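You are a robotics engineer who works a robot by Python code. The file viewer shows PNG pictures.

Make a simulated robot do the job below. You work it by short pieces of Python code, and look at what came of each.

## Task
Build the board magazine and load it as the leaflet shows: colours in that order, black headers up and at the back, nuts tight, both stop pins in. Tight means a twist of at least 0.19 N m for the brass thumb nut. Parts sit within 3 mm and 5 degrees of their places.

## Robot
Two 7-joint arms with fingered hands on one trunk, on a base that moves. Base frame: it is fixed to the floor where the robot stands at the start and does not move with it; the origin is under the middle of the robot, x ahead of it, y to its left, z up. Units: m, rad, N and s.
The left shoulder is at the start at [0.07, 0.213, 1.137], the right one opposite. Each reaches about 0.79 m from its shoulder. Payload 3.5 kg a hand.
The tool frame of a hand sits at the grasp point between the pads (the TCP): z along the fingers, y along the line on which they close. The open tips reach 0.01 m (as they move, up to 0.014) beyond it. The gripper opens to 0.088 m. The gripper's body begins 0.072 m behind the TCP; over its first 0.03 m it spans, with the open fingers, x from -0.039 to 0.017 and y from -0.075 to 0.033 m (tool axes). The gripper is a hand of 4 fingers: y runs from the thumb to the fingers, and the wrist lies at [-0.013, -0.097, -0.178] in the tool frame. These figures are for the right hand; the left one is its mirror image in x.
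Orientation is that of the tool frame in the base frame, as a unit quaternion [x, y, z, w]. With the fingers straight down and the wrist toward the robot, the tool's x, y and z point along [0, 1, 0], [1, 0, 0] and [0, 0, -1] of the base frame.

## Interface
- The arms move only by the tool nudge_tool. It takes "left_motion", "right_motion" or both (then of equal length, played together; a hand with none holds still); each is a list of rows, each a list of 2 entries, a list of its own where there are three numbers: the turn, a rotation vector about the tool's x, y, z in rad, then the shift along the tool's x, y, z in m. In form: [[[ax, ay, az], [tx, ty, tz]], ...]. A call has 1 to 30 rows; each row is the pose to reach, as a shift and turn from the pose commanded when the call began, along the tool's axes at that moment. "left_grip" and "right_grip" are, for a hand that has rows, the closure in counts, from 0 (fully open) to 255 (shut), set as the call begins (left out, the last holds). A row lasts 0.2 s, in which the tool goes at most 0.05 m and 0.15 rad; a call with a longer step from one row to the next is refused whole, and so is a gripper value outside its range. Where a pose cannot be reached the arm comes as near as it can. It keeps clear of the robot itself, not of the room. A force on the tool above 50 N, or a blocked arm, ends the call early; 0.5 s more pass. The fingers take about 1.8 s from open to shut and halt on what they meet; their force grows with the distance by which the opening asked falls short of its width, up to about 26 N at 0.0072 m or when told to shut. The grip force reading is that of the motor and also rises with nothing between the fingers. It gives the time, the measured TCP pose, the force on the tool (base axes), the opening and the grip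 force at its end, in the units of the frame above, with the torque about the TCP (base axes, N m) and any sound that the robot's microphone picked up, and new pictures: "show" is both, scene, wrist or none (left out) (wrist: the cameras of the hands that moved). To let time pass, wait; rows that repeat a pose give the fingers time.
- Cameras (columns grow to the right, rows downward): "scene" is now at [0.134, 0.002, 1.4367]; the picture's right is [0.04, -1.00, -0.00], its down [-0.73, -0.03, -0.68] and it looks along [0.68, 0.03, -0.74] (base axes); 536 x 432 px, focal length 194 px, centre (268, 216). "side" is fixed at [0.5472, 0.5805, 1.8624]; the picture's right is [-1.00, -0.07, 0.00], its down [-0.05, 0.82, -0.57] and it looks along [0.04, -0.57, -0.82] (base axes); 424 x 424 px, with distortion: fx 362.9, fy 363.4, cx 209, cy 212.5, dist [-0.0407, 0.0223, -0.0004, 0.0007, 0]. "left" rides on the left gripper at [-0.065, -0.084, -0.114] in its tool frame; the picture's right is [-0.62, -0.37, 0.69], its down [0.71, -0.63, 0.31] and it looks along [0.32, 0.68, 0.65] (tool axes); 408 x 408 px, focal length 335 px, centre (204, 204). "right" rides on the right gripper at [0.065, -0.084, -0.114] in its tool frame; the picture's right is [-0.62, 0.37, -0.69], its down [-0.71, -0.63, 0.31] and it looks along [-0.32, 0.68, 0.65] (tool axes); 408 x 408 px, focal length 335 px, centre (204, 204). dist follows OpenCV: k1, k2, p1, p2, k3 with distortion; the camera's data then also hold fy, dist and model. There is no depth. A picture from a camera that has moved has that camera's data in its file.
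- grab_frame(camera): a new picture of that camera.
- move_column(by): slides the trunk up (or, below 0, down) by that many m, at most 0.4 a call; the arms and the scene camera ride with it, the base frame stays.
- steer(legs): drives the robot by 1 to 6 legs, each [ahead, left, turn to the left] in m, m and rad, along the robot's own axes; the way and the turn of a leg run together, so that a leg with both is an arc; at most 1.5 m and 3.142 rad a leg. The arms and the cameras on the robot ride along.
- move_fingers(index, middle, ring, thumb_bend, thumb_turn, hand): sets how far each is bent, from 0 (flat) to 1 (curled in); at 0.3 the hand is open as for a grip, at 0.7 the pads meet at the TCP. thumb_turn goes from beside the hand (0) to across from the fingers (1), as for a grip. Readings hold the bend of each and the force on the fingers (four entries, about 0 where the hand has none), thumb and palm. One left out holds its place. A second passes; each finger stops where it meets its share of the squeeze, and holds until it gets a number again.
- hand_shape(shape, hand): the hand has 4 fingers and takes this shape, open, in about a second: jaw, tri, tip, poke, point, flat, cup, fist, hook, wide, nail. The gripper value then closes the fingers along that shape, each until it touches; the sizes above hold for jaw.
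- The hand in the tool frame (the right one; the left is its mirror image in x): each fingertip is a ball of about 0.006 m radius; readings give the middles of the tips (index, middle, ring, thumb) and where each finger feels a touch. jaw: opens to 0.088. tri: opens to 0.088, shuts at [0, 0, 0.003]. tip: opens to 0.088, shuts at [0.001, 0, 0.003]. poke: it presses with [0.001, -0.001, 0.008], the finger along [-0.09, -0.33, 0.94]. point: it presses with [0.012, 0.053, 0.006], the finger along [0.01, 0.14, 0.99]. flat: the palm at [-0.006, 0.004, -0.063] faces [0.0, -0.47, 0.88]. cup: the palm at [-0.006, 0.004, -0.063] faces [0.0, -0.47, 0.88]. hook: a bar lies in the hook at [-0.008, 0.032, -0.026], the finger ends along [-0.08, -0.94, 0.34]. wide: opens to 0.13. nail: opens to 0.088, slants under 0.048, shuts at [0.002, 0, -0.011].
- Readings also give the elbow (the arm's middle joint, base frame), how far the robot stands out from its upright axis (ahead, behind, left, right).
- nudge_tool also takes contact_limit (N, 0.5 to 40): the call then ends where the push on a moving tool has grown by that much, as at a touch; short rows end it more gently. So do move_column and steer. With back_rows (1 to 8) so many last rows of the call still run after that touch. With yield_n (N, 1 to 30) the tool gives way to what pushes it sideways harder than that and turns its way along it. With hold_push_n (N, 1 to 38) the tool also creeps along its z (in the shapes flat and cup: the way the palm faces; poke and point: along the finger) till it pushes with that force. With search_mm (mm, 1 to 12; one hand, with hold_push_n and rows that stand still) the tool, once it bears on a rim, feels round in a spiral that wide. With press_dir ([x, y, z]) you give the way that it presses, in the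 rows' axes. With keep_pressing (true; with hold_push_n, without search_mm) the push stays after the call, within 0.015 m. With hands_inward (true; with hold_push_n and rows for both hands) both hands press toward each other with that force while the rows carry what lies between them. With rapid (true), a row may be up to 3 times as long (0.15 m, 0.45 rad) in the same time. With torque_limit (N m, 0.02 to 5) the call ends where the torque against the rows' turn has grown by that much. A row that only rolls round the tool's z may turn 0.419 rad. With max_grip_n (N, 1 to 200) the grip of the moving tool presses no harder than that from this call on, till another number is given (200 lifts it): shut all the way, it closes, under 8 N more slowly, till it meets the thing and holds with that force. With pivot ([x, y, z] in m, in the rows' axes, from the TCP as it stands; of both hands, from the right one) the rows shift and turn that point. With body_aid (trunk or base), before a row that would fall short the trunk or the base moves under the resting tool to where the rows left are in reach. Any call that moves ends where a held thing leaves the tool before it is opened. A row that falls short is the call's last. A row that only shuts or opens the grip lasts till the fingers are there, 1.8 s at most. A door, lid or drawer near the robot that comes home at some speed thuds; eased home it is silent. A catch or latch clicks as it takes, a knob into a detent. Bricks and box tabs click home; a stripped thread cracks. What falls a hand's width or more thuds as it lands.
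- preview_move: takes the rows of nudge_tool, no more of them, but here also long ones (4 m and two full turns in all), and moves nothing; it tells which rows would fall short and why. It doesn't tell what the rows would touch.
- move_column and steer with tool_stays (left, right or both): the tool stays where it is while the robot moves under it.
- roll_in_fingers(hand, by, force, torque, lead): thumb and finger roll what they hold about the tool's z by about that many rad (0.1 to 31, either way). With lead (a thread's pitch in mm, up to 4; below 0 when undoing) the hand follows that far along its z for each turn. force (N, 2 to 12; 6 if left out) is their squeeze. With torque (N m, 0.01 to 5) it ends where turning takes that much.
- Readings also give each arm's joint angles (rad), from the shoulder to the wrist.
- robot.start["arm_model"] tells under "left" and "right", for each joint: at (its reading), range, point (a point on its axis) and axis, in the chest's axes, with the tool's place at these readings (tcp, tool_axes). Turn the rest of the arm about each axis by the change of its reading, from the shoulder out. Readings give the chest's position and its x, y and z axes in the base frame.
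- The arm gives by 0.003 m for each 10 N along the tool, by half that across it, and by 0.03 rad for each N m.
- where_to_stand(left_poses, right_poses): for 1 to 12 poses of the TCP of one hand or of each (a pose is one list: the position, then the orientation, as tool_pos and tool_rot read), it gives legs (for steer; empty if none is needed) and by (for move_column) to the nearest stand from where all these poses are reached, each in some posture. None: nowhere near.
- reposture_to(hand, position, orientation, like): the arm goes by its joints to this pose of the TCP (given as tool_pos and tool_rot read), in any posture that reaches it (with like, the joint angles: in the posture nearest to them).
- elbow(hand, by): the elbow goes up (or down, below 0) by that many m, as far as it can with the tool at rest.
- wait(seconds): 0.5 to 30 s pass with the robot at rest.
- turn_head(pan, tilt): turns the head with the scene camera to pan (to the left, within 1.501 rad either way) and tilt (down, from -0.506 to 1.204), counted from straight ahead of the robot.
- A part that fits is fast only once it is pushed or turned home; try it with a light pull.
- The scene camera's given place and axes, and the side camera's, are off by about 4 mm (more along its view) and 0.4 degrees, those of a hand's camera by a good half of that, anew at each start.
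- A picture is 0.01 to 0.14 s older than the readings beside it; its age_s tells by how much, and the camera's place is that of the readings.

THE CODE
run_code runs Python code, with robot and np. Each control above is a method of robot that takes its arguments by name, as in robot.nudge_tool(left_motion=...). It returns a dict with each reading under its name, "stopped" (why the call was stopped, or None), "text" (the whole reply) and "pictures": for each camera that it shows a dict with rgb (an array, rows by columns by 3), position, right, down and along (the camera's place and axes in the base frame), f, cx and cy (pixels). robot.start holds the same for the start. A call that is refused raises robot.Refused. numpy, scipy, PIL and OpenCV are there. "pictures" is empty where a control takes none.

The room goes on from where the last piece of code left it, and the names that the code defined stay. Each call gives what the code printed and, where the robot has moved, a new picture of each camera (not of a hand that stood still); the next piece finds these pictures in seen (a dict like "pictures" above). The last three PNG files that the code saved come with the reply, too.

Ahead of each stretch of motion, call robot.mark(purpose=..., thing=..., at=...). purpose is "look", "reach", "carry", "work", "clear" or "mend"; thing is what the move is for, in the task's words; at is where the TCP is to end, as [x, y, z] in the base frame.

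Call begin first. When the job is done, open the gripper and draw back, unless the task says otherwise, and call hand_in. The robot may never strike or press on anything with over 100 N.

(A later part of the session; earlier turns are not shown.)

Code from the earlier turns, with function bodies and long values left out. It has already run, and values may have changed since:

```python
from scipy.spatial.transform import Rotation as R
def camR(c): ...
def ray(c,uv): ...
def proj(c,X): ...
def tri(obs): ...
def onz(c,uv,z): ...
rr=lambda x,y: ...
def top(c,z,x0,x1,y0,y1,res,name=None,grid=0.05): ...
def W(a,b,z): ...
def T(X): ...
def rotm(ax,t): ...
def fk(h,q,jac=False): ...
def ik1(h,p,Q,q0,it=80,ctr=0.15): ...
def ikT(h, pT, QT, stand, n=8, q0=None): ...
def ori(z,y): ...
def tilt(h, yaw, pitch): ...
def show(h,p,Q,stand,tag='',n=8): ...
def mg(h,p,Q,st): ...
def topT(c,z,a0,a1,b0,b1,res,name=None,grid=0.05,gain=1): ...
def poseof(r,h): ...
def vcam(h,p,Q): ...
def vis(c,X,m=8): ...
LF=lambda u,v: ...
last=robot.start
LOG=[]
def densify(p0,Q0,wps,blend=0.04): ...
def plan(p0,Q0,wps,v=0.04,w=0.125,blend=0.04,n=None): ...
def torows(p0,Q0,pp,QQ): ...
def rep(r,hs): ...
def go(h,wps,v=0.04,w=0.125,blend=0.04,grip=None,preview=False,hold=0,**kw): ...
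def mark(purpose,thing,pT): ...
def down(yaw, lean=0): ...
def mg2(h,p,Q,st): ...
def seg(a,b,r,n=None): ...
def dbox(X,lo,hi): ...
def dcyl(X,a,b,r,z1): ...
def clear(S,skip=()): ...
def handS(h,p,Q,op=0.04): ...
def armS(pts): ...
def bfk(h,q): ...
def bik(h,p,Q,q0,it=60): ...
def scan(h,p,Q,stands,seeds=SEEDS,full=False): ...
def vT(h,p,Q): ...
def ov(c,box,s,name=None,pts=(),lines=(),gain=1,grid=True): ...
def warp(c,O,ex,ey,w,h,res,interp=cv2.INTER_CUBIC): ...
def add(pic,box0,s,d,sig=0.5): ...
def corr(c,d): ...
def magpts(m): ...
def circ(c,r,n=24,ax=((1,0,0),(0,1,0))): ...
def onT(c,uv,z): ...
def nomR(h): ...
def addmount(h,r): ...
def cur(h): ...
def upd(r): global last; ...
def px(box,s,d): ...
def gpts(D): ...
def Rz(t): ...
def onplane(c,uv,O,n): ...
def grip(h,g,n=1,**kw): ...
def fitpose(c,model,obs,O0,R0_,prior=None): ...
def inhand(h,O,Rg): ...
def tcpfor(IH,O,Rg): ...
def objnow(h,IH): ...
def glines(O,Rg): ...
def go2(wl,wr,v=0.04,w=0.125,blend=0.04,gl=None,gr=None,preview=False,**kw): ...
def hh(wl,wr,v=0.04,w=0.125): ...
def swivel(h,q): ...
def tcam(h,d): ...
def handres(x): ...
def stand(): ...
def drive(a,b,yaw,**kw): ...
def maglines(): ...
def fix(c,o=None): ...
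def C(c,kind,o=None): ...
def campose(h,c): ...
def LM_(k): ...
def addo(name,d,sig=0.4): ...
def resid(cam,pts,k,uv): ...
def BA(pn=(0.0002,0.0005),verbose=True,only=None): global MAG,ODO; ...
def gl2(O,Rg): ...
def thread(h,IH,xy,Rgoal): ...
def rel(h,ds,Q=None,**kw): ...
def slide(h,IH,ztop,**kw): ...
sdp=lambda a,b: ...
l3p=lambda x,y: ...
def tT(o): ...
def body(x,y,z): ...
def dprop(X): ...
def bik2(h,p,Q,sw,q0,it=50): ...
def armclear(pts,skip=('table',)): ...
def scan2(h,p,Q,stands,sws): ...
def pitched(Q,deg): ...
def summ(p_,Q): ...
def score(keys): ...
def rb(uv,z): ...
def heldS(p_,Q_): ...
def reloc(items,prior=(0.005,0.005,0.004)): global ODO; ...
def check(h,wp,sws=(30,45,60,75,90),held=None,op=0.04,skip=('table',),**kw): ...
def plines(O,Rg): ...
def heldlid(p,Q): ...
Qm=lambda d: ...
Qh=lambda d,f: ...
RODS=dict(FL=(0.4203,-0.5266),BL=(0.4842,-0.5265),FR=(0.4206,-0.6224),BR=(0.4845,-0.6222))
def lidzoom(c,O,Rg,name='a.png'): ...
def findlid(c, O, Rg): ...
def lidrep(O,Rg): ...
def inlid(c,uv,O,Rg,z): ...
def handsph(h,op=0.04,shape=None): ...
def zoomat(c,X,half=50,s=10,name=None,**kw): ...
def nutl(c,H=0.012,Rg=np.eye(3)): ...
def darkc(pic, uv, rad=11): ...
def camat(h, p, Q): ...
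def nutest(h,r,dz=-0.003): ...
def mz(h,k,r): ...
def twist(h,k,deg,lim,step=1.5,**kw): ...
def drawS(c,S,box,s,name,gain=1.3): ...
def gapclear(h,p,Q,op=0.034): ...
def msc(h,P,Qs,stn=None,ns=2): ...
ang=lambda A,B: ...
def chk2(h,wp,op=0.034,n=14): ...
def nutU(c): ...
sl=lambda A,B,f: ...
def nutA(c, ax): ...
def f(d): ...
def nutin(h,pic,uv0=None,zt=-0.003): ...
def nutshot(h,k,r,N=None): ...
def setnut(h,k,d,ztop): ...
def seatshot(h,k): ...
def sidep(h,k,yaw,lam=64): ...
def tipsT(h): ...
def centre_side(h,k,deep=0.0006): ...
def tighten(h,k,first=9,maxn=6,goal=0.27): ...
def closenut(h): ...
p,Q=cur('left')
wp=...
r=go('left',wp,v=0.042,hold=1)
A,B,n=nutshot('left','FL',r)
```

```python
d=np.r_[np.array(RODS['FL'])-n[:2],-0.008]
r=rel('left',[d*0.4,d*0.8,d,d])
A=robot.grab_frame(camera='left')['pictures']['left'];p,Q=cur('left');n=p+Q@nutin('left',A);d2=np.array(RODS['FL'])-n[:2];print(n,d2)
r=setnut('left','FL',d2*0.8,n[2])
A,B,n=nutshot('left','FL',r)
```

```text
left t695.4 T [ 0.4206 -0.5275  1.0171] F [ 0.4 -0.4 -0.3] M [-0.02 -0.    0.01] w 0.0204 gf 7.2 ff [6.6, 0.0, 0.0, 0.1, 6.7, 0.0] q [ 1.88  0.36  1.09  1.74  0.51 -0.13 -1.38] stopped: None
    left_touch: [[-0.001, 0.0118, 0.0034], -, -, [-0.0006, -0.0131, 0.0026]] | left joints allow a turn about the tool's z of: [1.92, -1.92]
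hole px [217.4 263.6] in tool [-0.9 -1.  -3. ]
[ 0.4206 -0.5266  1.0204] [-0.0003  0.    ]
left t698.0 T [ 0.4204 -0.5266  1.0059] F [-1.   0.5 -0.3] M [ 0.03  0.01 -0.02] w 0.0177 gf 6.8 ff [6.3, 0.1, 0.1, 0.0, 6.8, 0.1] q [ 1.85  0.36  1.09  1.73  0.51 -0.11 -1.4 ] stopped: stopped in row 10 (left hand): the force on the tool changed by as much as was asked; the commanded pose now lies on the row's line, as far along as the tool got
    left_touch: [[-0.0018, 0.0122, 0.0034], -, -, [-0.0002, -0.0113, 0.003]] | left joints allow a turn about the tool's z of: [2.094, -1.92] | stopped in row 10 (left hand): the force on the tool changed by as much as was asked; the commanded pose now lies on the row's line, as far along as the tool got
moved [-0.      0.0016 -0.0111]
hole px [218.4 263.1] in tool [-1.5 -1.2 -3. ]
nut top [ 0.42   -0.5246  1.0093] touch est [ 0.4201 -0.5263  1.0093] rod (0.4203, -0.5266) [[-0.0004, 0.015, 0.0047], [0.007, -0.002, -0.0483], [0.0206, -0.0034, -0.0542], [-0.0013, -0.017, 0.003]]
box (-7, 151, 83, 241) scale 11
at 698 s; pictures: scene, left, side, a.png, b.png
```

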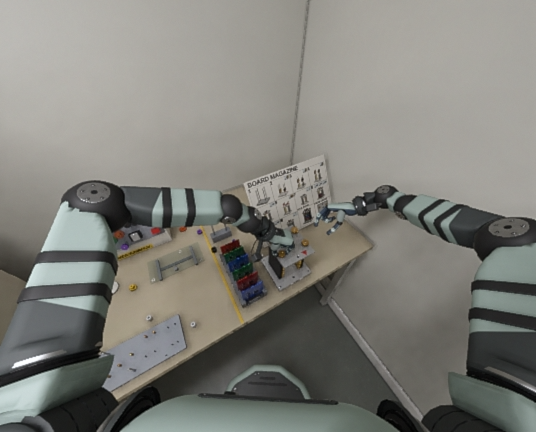

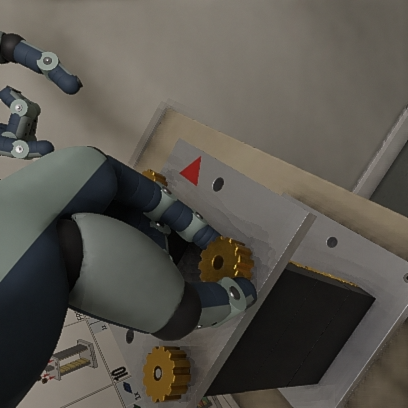

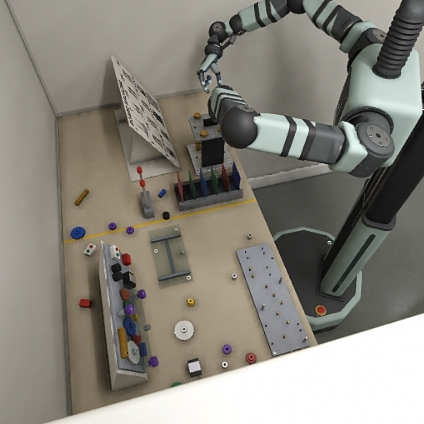

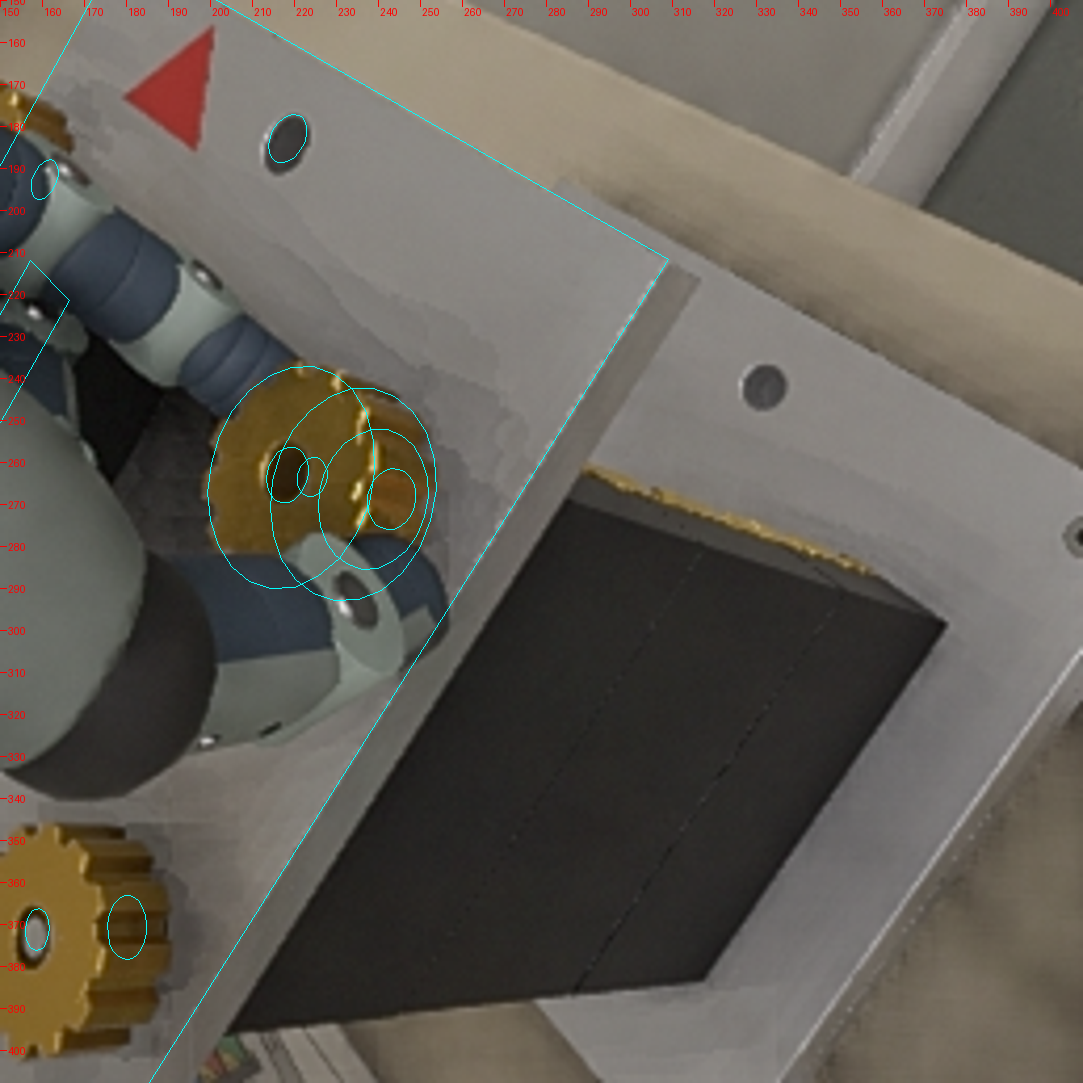

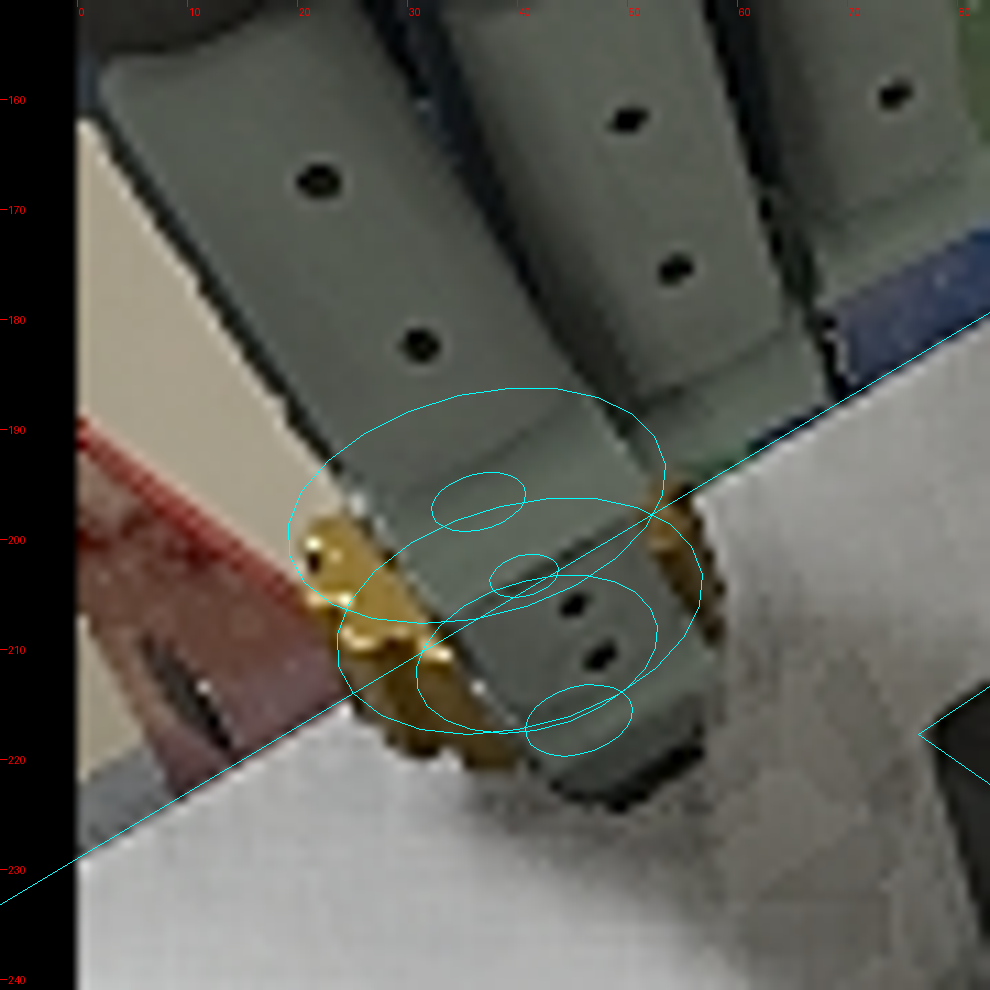

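```python
mark('work','brass thumb nut',[*RODS['FL'],1.001])
r=upd(robot.roll_in_fingers(hand='left',by=22,lead=1.0));rep(r,['left'])
A,B=seatshot('left','FL');p,Q=cur('left');print(p,np.degrees(np.arctan2(Q[1,1],Q[0,1])))
```

```text
left t757.3 T [ 0.4185 -0.5274  1.0018] F [-0.5  0.4  0.2] M [ 0.    0.   -0.02] w 0.0212 gf 0.1 ff [0.0, 0.0, 0.0, 0.1, 0.0, 0.0] q [ 1.84  0.35  1.09  1.73  0.5  -0.11 -1.4 ] stopped: None
    fingers rolled: 19.687 | strokes: 30
box (162, 206, 282, 326) scale 8
box (0, 163, 80, 243) scale 12
[ 0.4203 -0.528   1.0033] -105.17537848546537
at 758 s; pictures: scene, left, side, a.png, b.png
```

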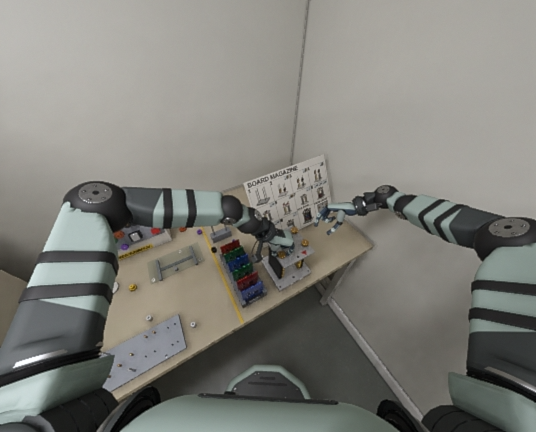

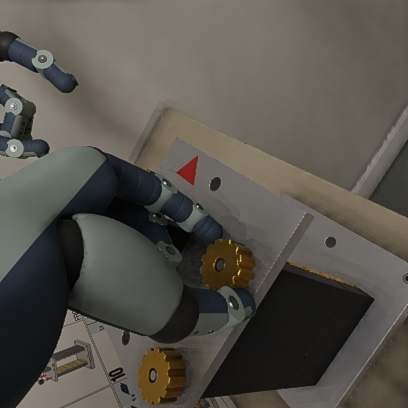

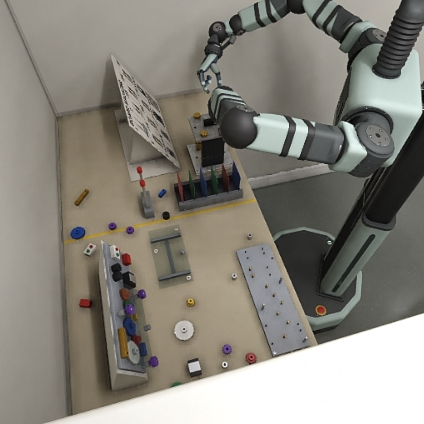

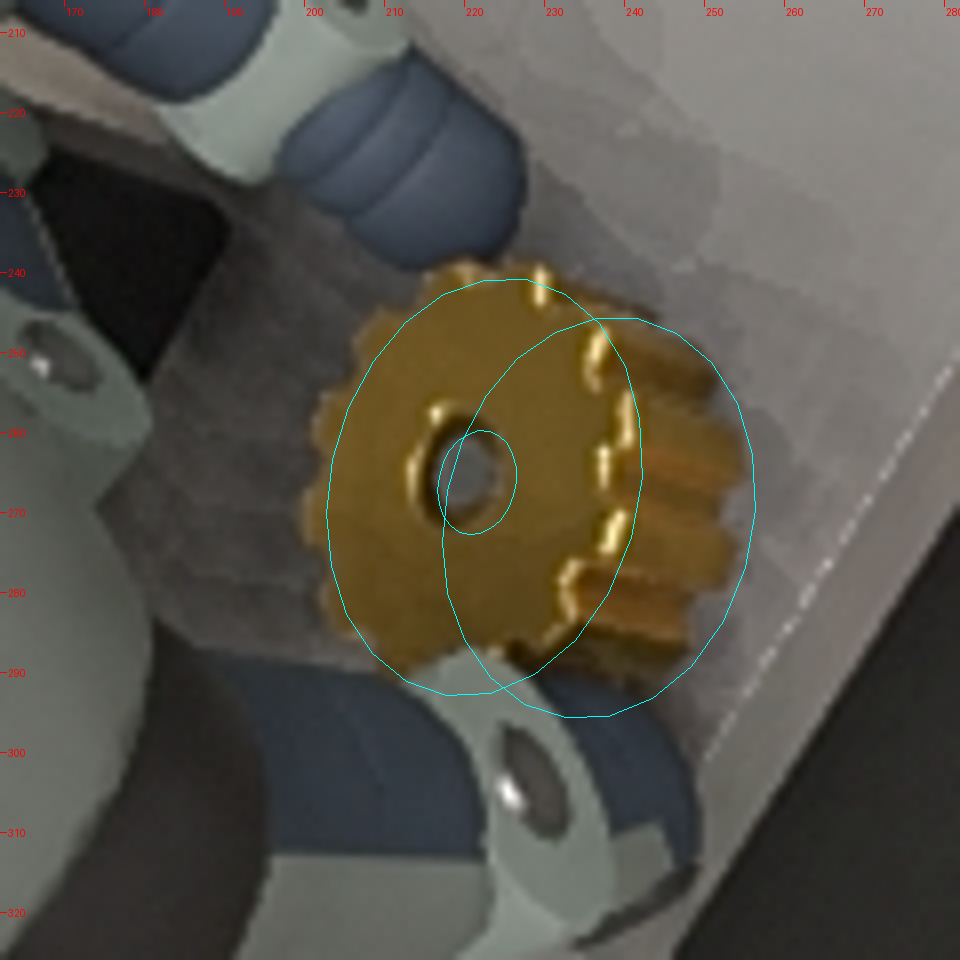

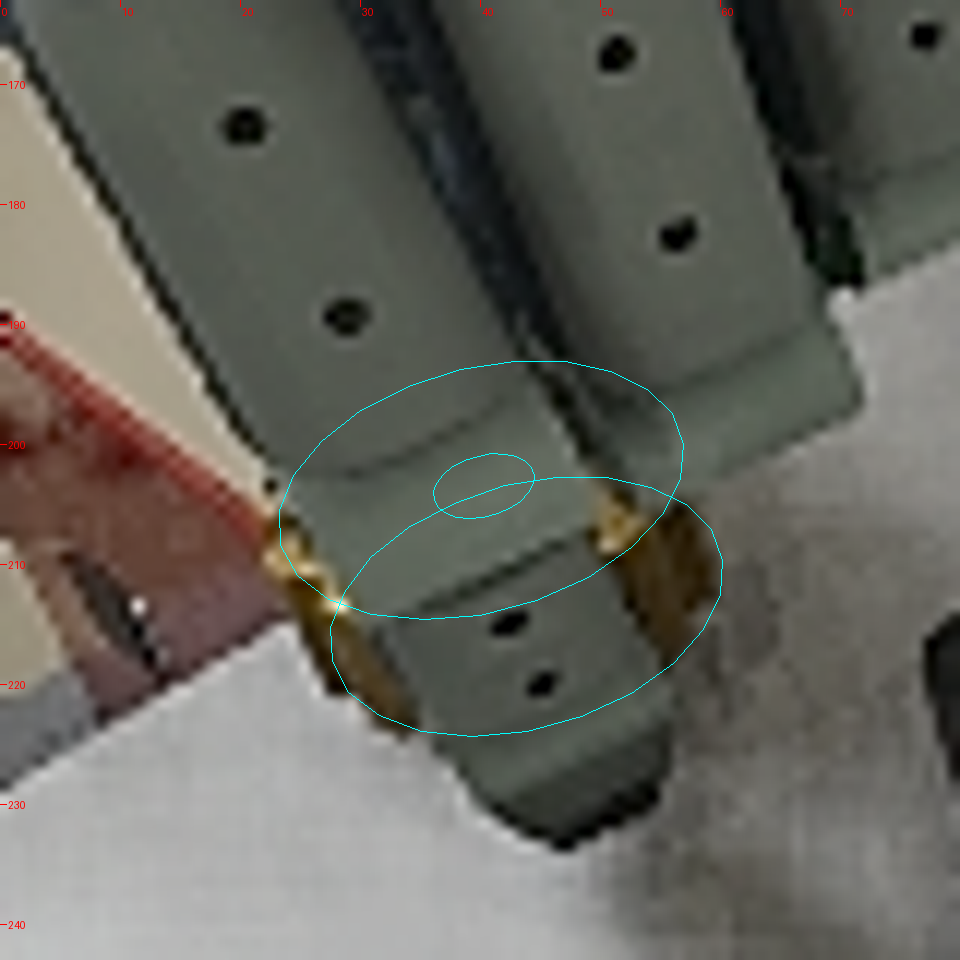

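```python
for i,r_ in enumerate(LOG):
    if 'fingers rolled' in r_:
        pr=LOG[i-1]
        print(i,round(pr['time']),round(r_['time']),r_['fingers rolled'],r_['strokes'],r_['stopped'],[ (h,np.round(T(pr[h+'_tool_pos']),4).tolist(),np.round(T(r_[h+'_tool_pos']),4).tolist(),round(np.degrees((R.from_quat(r_[h+'_tool_rot'])*R.from_quat(pr[h+'_tool_rot']).inv()).as_rotvec()[2]))) for h in ('left','right')])
c=C(A,'left');zoomat(c,[*RODS['FL'],1.003],14,32,name='a.png',gain=1.6);zoomat(c,[*RODS['BL'],1.003],14,32,name='b.png',gain=1.6)
```

```text
78 210 246 12.654 18 None [('left', [0.4749, -0.4556, 1.0557], [0.4748, -0.4558, 1.0558], 0), ('right', [0.422, -0.6225, 1.0042], [0.4202, -0.6237, 1.0011], 0)]
79 246 274 8.412 12 the grip shut on nothing [('left', [0.4748, -0.4558, 1.0558], [0.4749, -0.4557, 1.0558], 0), ('right', [0.4202, -0.6237, 1.0011], [0.4209, -0.6239, 0.998], 0)]
81 275 309 4.677 4 it turns too hard, or the strokes slip, at about 0.14 N m [('left', [0.4747, -0.4557, 1.0559], [0.4749, -0.4552, 1.0558], 0), ('right', [0.4223, -0.6235, 0.9995], [0.4264, -0.6353, 0.9971], 163)]
110 403 462 19.007 30 None [('left', [0.4843, -0.6238, 1.002], [0.4851, -0.6224, 1.0001], 0), ('right', [0.3922, -0.7151, 1.0637], [0.3916, -0.7153, 1.066], 0)]
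111 462 502 6.004 11 None [('left', [0.4851, -0.6224, 1.0001], [0.4797, -0.6233, 1.0027], 2), ('right', [0.3916, -0.7153, 1.066], [0.3917, -0.7154, 1.066], 0)]
131 544 666 23.073 37 it turns too hard, or the strokes slip, at about 0.20 N m [('left', [0.4839, -0.5257, 1.005], [0.4832, -0.5305, 1.0025], -42), ('right', [0.4101, -0.6757, 1.0603], [0.4102, -0.6751, 1.0605], 0)]
147 698 757 19.687 30 None [('left', [0.4204, -0.5266, 1.0059], [0.4185, -0.5274, 1.0018], 0), ('right', [0.4097, -0.6765, 1.0592], [0.4096, -0.6767, 1.0594], 0)]
box (208, 252, 236, 280) scale 32
box (141, 362, 169, 390) scale 32
at 758 s; pictures: a.png, b.png
```

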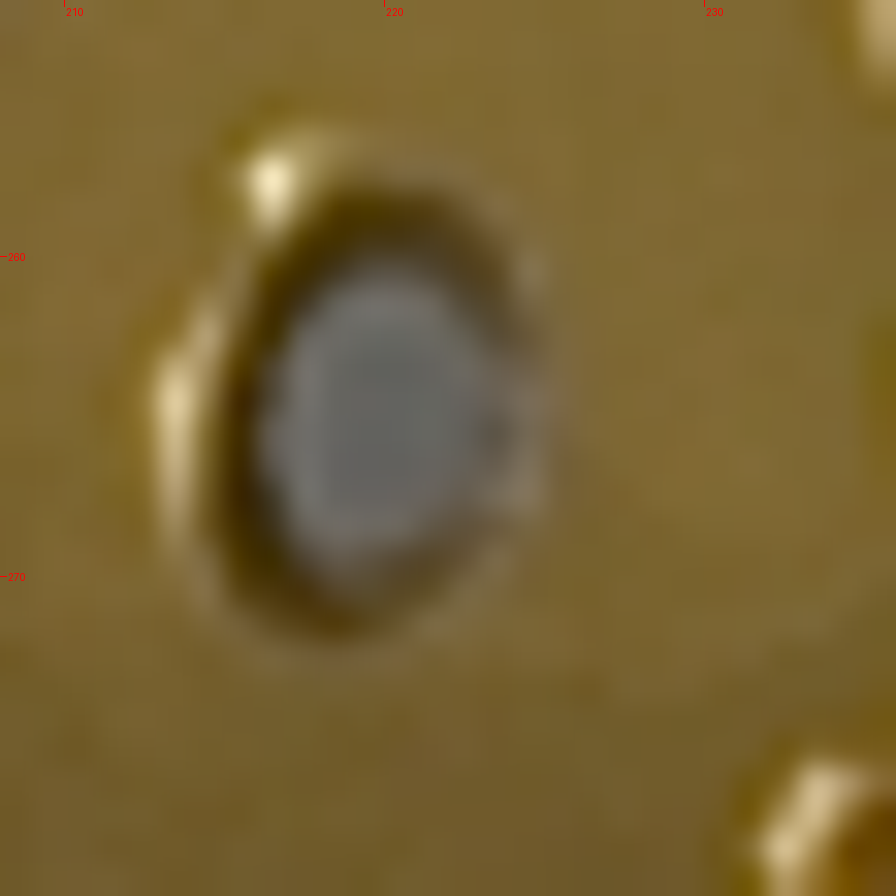

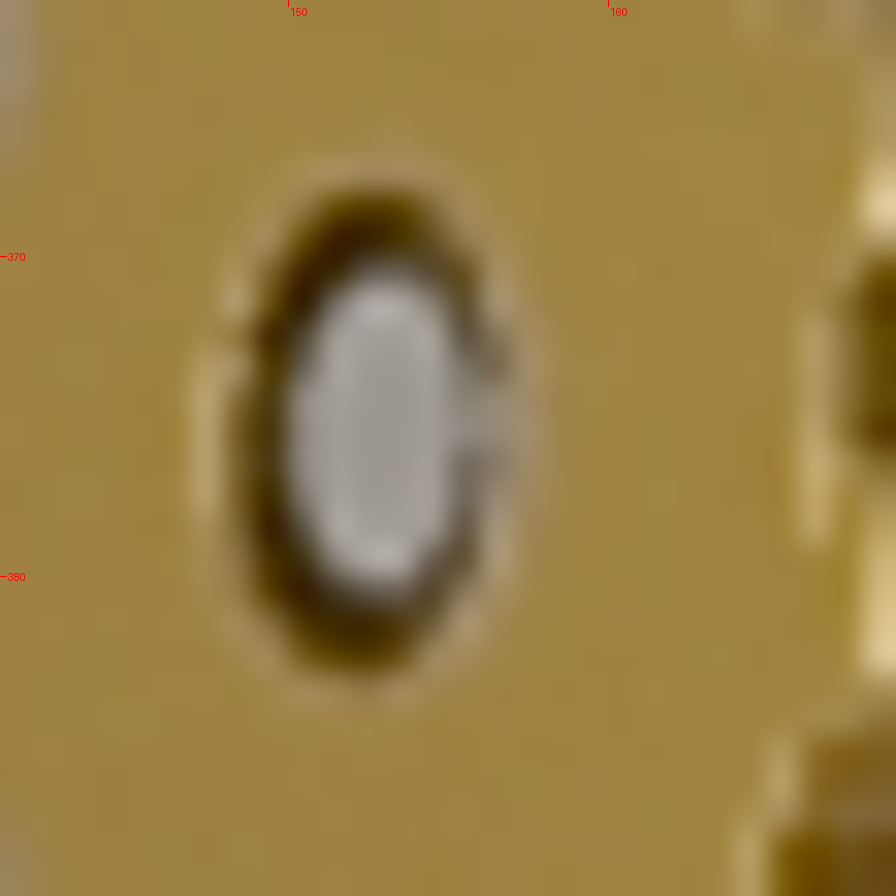

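```python
def dnut(P,k):
    d=P-np.array([*RODS[k],0.998]);return np.maximum(np.hypot(d[:,0],d[:,1])-0.012,np.abs(d[:,2])-0.005)
for y in (30,20,10,0,-10,-20,-30):
    pS,QS=sidep('left','FL',y,62);S=handS('left',pS,QS,0.034)
    print(y,msc('left',pS,[QS]),{k:round(v*1000) for k,v in gapclear('left',pS,QS,0.034).items()},clear(S,('rack','mag','lid','rodFL')),round((dnut(S[:,:3],'BL')-S[:,3]).min(),3))
```

```text
30 [0.0724] {'boards': 61, 'rackw': 124, 'mag': 6, 'lid': 0} (np.float64(0.025), 'rodBL') 0.026
20 [0.2456] {'boards': 60, 'rackw': 124, 'mag': 6, 'lid': 0} (np.float64(0.022), 'rodBL') 0.023
10 [0.4288] {'boards': 61, 'rackw': 124, 'mag': 6, 'lid': 0} (np.float64(0.017), 'rodBL') 0.019
0 [0.4036] {'boards': 63, 'rackw': 125, 'mag': 6, 'lid': 0} (np.float64(0.013), 'rodBL') 0.013
-10 [0.4244] {'boards': 67, 'rackw': 126, 'mag': 6, 'lid': 0} (np.float64(0.01), 'rodBL') 0.007
-20 [0.455] {'boards': 70, 'rackw': 128, 'mag': 6, 'lid': 0} (np.float64(0.009), 'rodBL') 0.006
-30 [0.5232] {'boards': 72, 'rackw': 130, 'mag': 6, 'lid': 0} (np.float64(0.005), 'rodBL') 0.006
at 758 s; pictures: none, as the robot has not moved
```

```python
pS,QS=sidep('left','FL',12,62)
p,Q=cur('left')
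wp=[(p+[0,0.003,0.024],Q),(pS+[0.0,0.014,0.034],sl(Q,QS,0.65)),(pS+[-0.002,0.014,0.016],QS),(pS+[0.0,0.005,0.004],QS)]
chk2('left',wp,n=20);go('left',wp,preview=True,v=0.03)
mark('reach','brass thumb nut',pS)
r=go('left',wp,grip=153,v=0.03)
print(tipsT('left'));d=centre_side('left','FL')
A,B=seatshot('left','FL')
```

```text
left [(22, 10), (26, 14), (27, 15), (27, 16), (27, 16), (27, 17), (27, 17), (27, 16), (27, 16), (27, 16), (26, 16), (26, 16), (25, 15), (24, 15), (23, 13), (21, 12), (19, 10), (17, 8), (14, 6), (4, 3)]
21 rows; every row is in reach
left fingertips at the last pose, as now bent (base frame): [[0.584, -0.35, 1.002], [0.542, -0.324, 1.013], [0.533, -0.315, 1.005], [0.548, -0.368, 0.998]]
left t763.2 T [ 0.4198 -0.5179  1.0021] F [ 0.1 -0.  -0.2] M [-0.   -0.03 -0.01] w 0.0347 gf 0.0 ff [0.1, 0.0, 0.0, 0.0, 0.0, 0.1] q [ 1.64 -0.04  0.48  2.05 -1.28  1.73 -0.47] stopped: None
    left joints allow a turn about the tool's z of: [0.349, -1.745]
    err mm [-0.2  0.1  0. ] deg [ 0.13 -0.2   0.11]
(array([ 0.4436, -0.5172,  1.0012]), array([ 0.3971, -0.5253,  1.0018]))
tips mid [ 0.4204 -0.5213  1.0015] corr [ 0.1 -5.9 -4.3]
box (175, 203, 295, 323) scale 8
box (1, 163, 81, 243) scale 12
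at 763 s; pictures: scene, left, side, a.png, b.png
```

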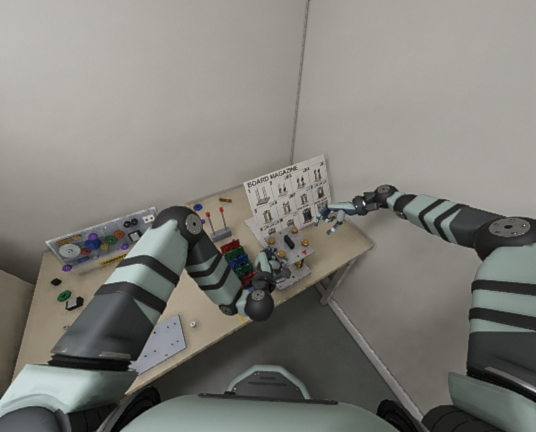

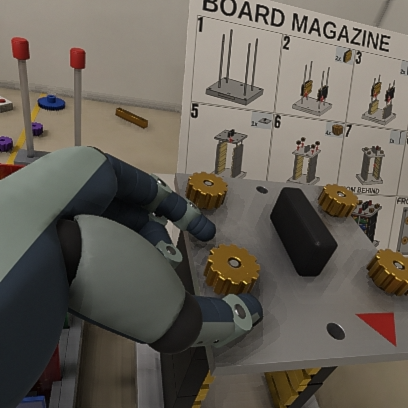

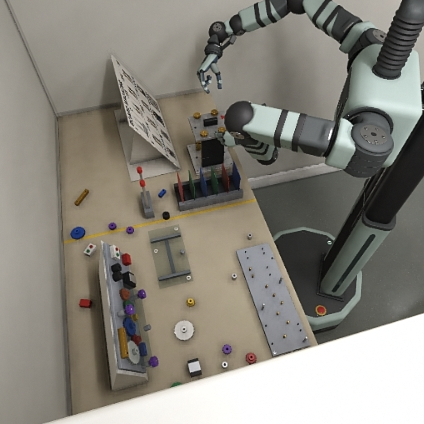

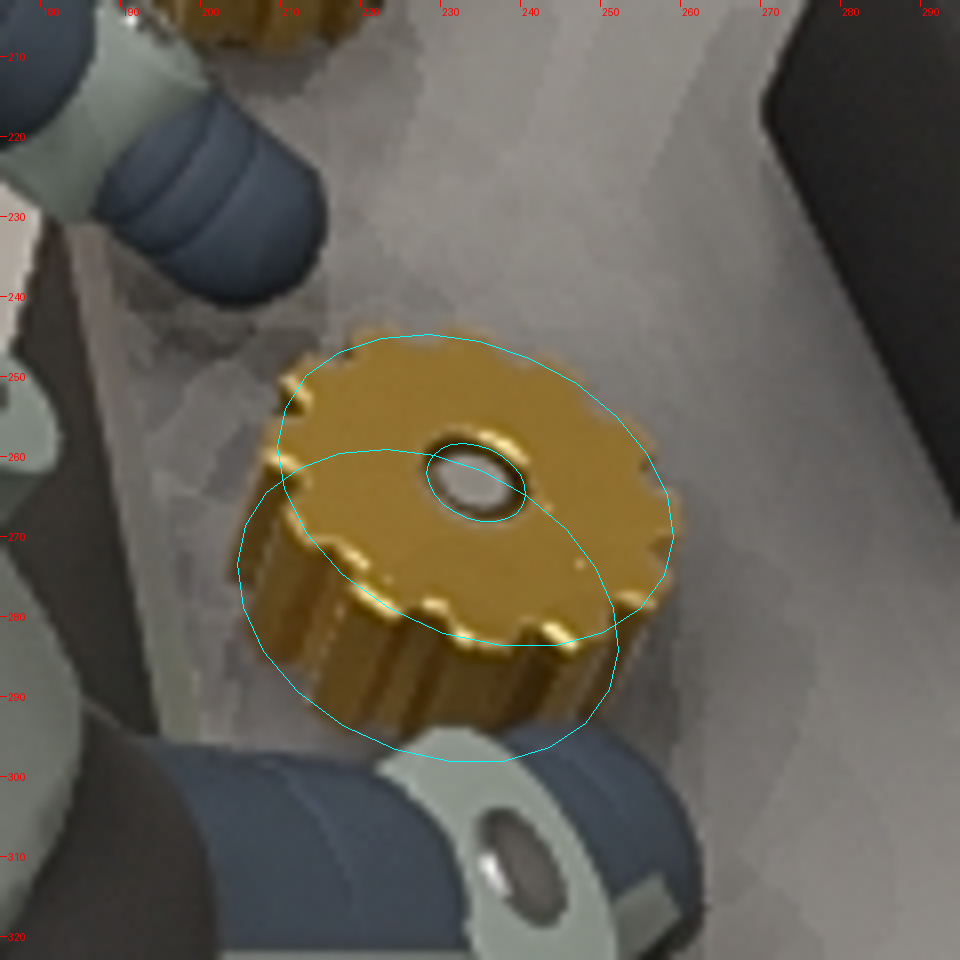

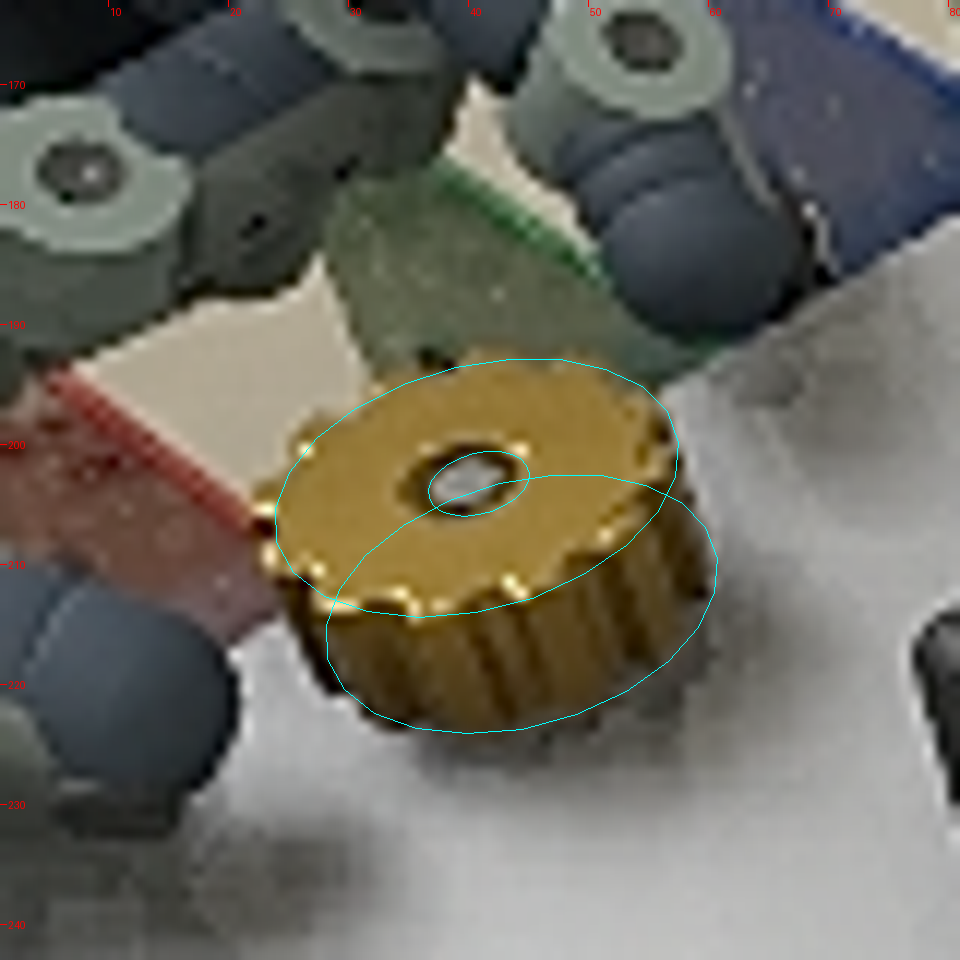

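```python
d=centre_side('left','FL',0.0003)
r=rel('left',[d*0.5,d,d]);d=centre_side('left','FL',0.0003)
r=rel('left',[d*0.6*(np.abs(d)>0.0007)]*8,left_grip=255,max_grip_n=200);print(tipsT('left'),r['left_fingertips'])
A0,B0=seatshot('left','FL')
mark('work','brass thumb nut',cur('left')[0])
r=twist('left','FL',12,0.2,step=1.5)
A,B=seatshot('left','FL')
```

```text
tips mid [ 0.4204 -0.5213  1.0015] corr [-0.  -5.6 -4.3]
left t764.3 T [ 0.4197 -0.5251  0.9972] F [-0.1 -0.4 -0.3] M [-0.02 -0.03 -0.01] w 0.0347 gf 0.0 ff [0.1, 0.1, 0.1, 0.0, 0.1, 0.0] q [ 1.59 -0.01  0.52  2.01 -1.22  1.7  -0.48] stopped: None
    left joints allow a turn about the tool's z of: [0.349, -1.745]
tips mid [ 0.4205 -0.527   0.9971] corr [-0.1  0.2  0.1]
left t766.8 T [ 0.4204 -0.5269  0.9964] F [ 1.4 -3.9 -0.3] M [-0.01  0.   -0.01] w 0.0177 gf 25.8 ff [23.9, 0.0, 0.0, 0.0, 23.3, 0.0] q [ 1.59 -0.01  0.52  2.   -1.22  1.7  -0.48] stopped: None
    left_mean force: [1.32, -1.98, 0.01] | left_touch: [[-0.0015, 0.0117, 0.0023], -, -, [-0.0006, -0.0122, 0.001]] | right_mean force: [-0.01, -0.06, 0.01] | left joints allow a turn about the tool's z of: [0.349, -1.745]
(array([ 0.4356, -0.526 ,  0.9955]), array([ 0.4053, -0.532 ,  0.9951])) [[-0.0008, 0.0143, 0.0026], [0.0086, -0.0025, -0.0491], [0.021, -0.0036, -0.0545], [-0.0003, -0.0166, 0.0023]]
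box (164, 195, 284, 315) scale 8
box (0, 163, 80, 243) scale 12
left t770.1 T [ 0.4207 -0.5264  0.9969] F [-0.3 -3.4  0.4] M [-0.01 -0.07  0.16] w 0.0173 gf 26.2 ff [22.7, 0.1, 0.0, 0.0, 24.3, 0.0] q [ 1.5   0.24  0.65  2.06 -1.11  1.34 -0.67] stopped: None
    left_touch: [[-0.0001, 0.0109, 0.0018], -, -, [-0.0007, -0.0126, 0.0012]] | left joints allow a turn about the tool's z of: [0.0, 0.0]
turned [  0.3  -0.  -12. ] Mz 0.159 [[-0.0004, 0.0129, 0.003], [0.0086, -0.0025, -0.0491], [0.021, -0.0036, -0.0545], [-0.0015, -0.0152, 0.0021]]
box (163, 196, 283, 316) scale 8
box (0, 163, 80, 243) scale 12
at 770 s; pictures: scene, left, side, a.png, b.png
```

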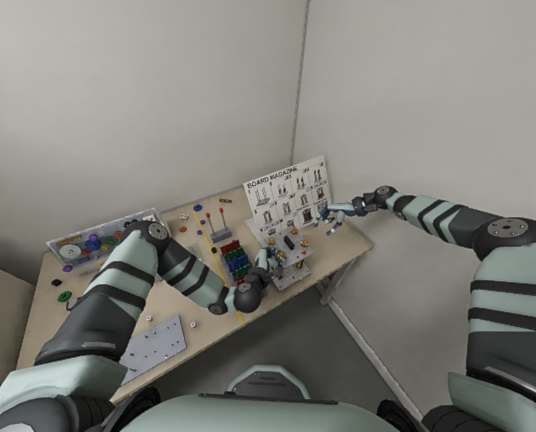

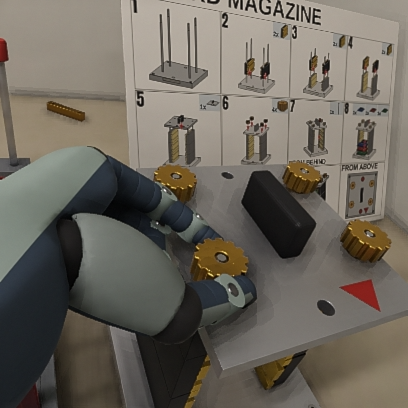

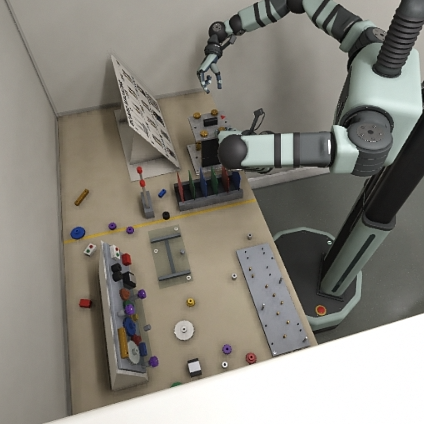

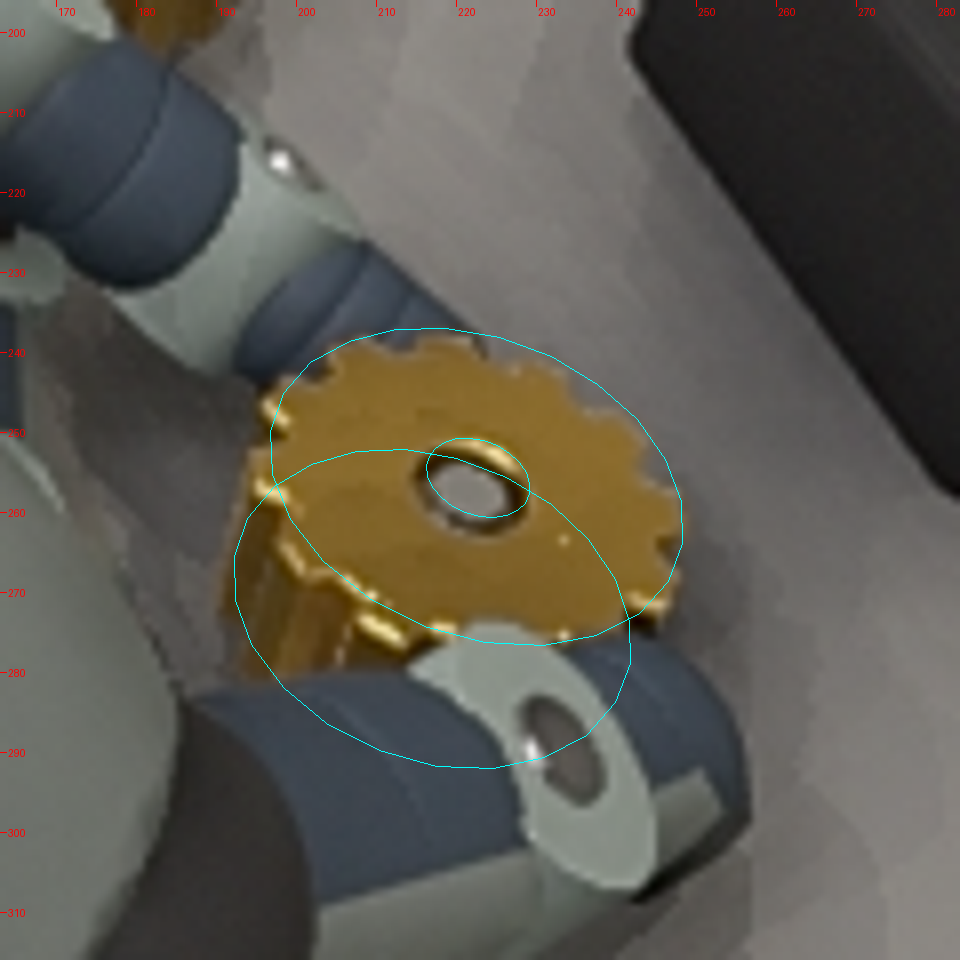

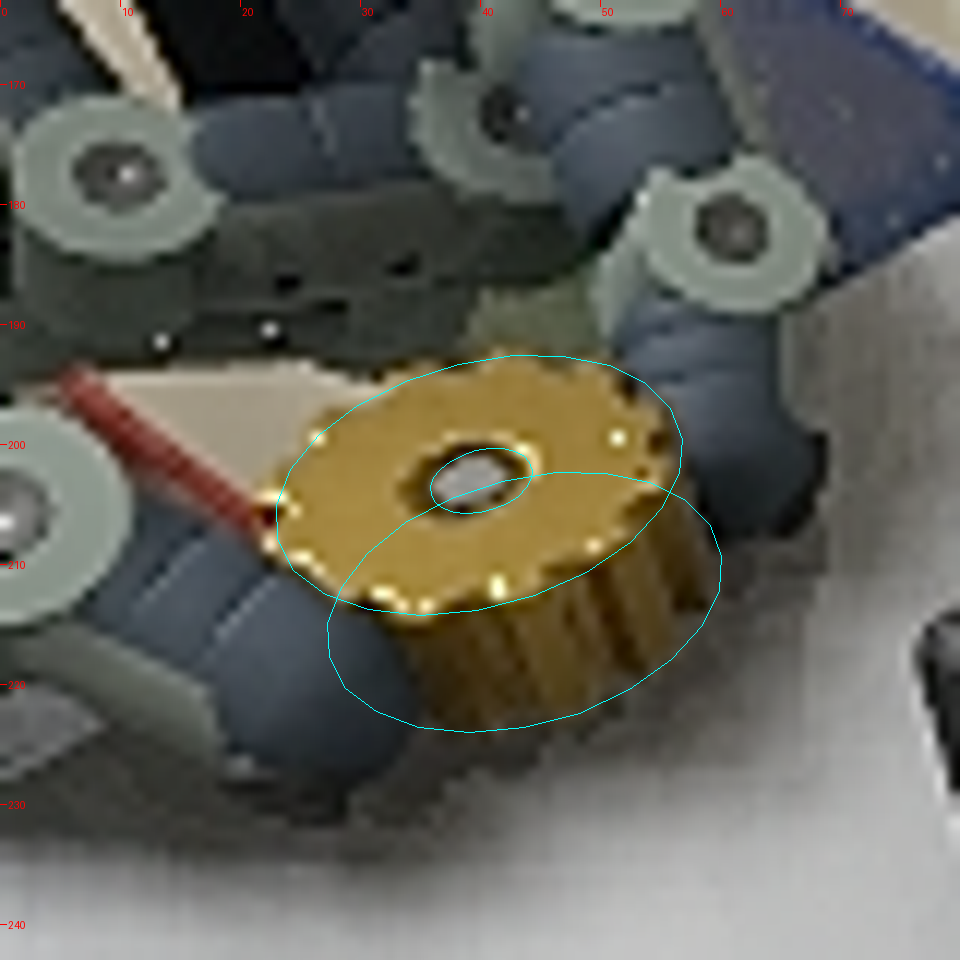

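```python
def twist2(h,k,deg,sh=(0,0,0),lim=0.2,step=1.5):
    p0,Q0=cur(h);t=np.array(last[h+'_fingertips']);m=p0+Q0@((t[0]+t[3])/2)
    n_=int(np.ceil(deg/step));pp=[];QQ=[]
    for f in np.linspace(0,1,n_+1)[1:]:
        Rr=Rz(-np.radians(deg*f));pp.append(m+Rr@(p0-m)+f*np.array(sh));QQ.append(Rr@Q0)
    r=upd(robot.nudge_tool(**{h+'_motion':torows(p0,Q0,pp,QQ)},torque_limit=lim));rep(r,[h]);print('Mz',mz(h,k,r),r[h+'_fingertips']);return r
ms=[]
for i in range(4):
    F=T(last['left_wrist_force']);sh=np.r_[0,np.clip(-F[1]*0.00025,-0.001,0.001),0]
    r=twist2('left','FL',3,sh);ms.append(mz('left','FL',r))
    if ms[-1]>0.255 or ms[-1]<max(ms+[0.16])-0.06: break
print(ms);A,B=seatshot('left','FL')
```

```text
left t770.8 T [ 0.4207 -0.5262  0.9974] F [-0.  -7.2  0.2] M [-0.03 -0.05  0.14] w 0.0167 gf 26.6 ff [22.5, 0.0, 0.0, 0.1, 24.4, 0.1] q [ 1.48  0.32  0.7   2.07 -1.01  1.25 -0.67] stopped: None
    left_touch: [[0.0005, 0.0109, 0.0017], -, -, [-0.0006, -0.0137, 0.0007]] | left joints allow a turn about the tool's z of: [0.0, 0.0]
Mz 0.133 [[-0.0005, 0.0133, 0.0028], [0.0079, -0.0023, -0.0494], [0.0213, -0.0033, -0.0548], [-0.0013, -0.0158, 0.0015]]
left t771.5 T [ 0.4205 -0.5263  0.9972] F [ 0.8 -5.9  0. ] M [ 0.01 -0.07  0.18] w 0.0167 gf 25.5 ff [22.5, 0.0, 0.0, 0.0, 23.8, 0.1] q [ 1.47  0.39  0.76  2.09 -0.89  1.16 -0.64] stopped: None
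    left_touch: [[-0.0009, 0.0104, 0.0029], -, -, [-0.001, -0.013, 0.0008]] | left joints allow a turn about the tool's z of: [3.84, 0.0]
Mz 0.176 [[-0.0005, 0.0133, 0.0028], [0.0079, -0.0023, -0.0494], [0.0213, -0.0033, -0.0548], [-0.0025, -0.016, 0.0025]]
left t772.3 T [ 0.422  -0.5249  0.9974] F [ 0.7 -6.4  0.6] M [-0.    0.02  0.08] w 0.0166 gf 26.1 ff [25.2, 0.0, 0.0, 0.1, 22.5, 0.0] q [ 1.48  0.44  0.77  2.1  -0.79  1.08 -0.59] stopped: None
    left_touch: [[-0.0009, 0.0109, 0.0033], -, -, [-0.0011, -0.0127, 0.0018]] | left joints allow a turn about the tool's z of: [3.84, 0.0]
Mz 0.084 [[-0.001, 0.0136, 0.003], [0.0079, -0.0023, -0.0494], [0.0213, -0.0033, -0.0548], [-0.0003, -0.0158, 0.0014]]
[0.133, 0.176, 0.084]
box (165, 193, 285, 313) scale 8
box (0, 163, 80, 243) scale 12
at 772 s; pictures: scene, left, side, a.png, b.png
```

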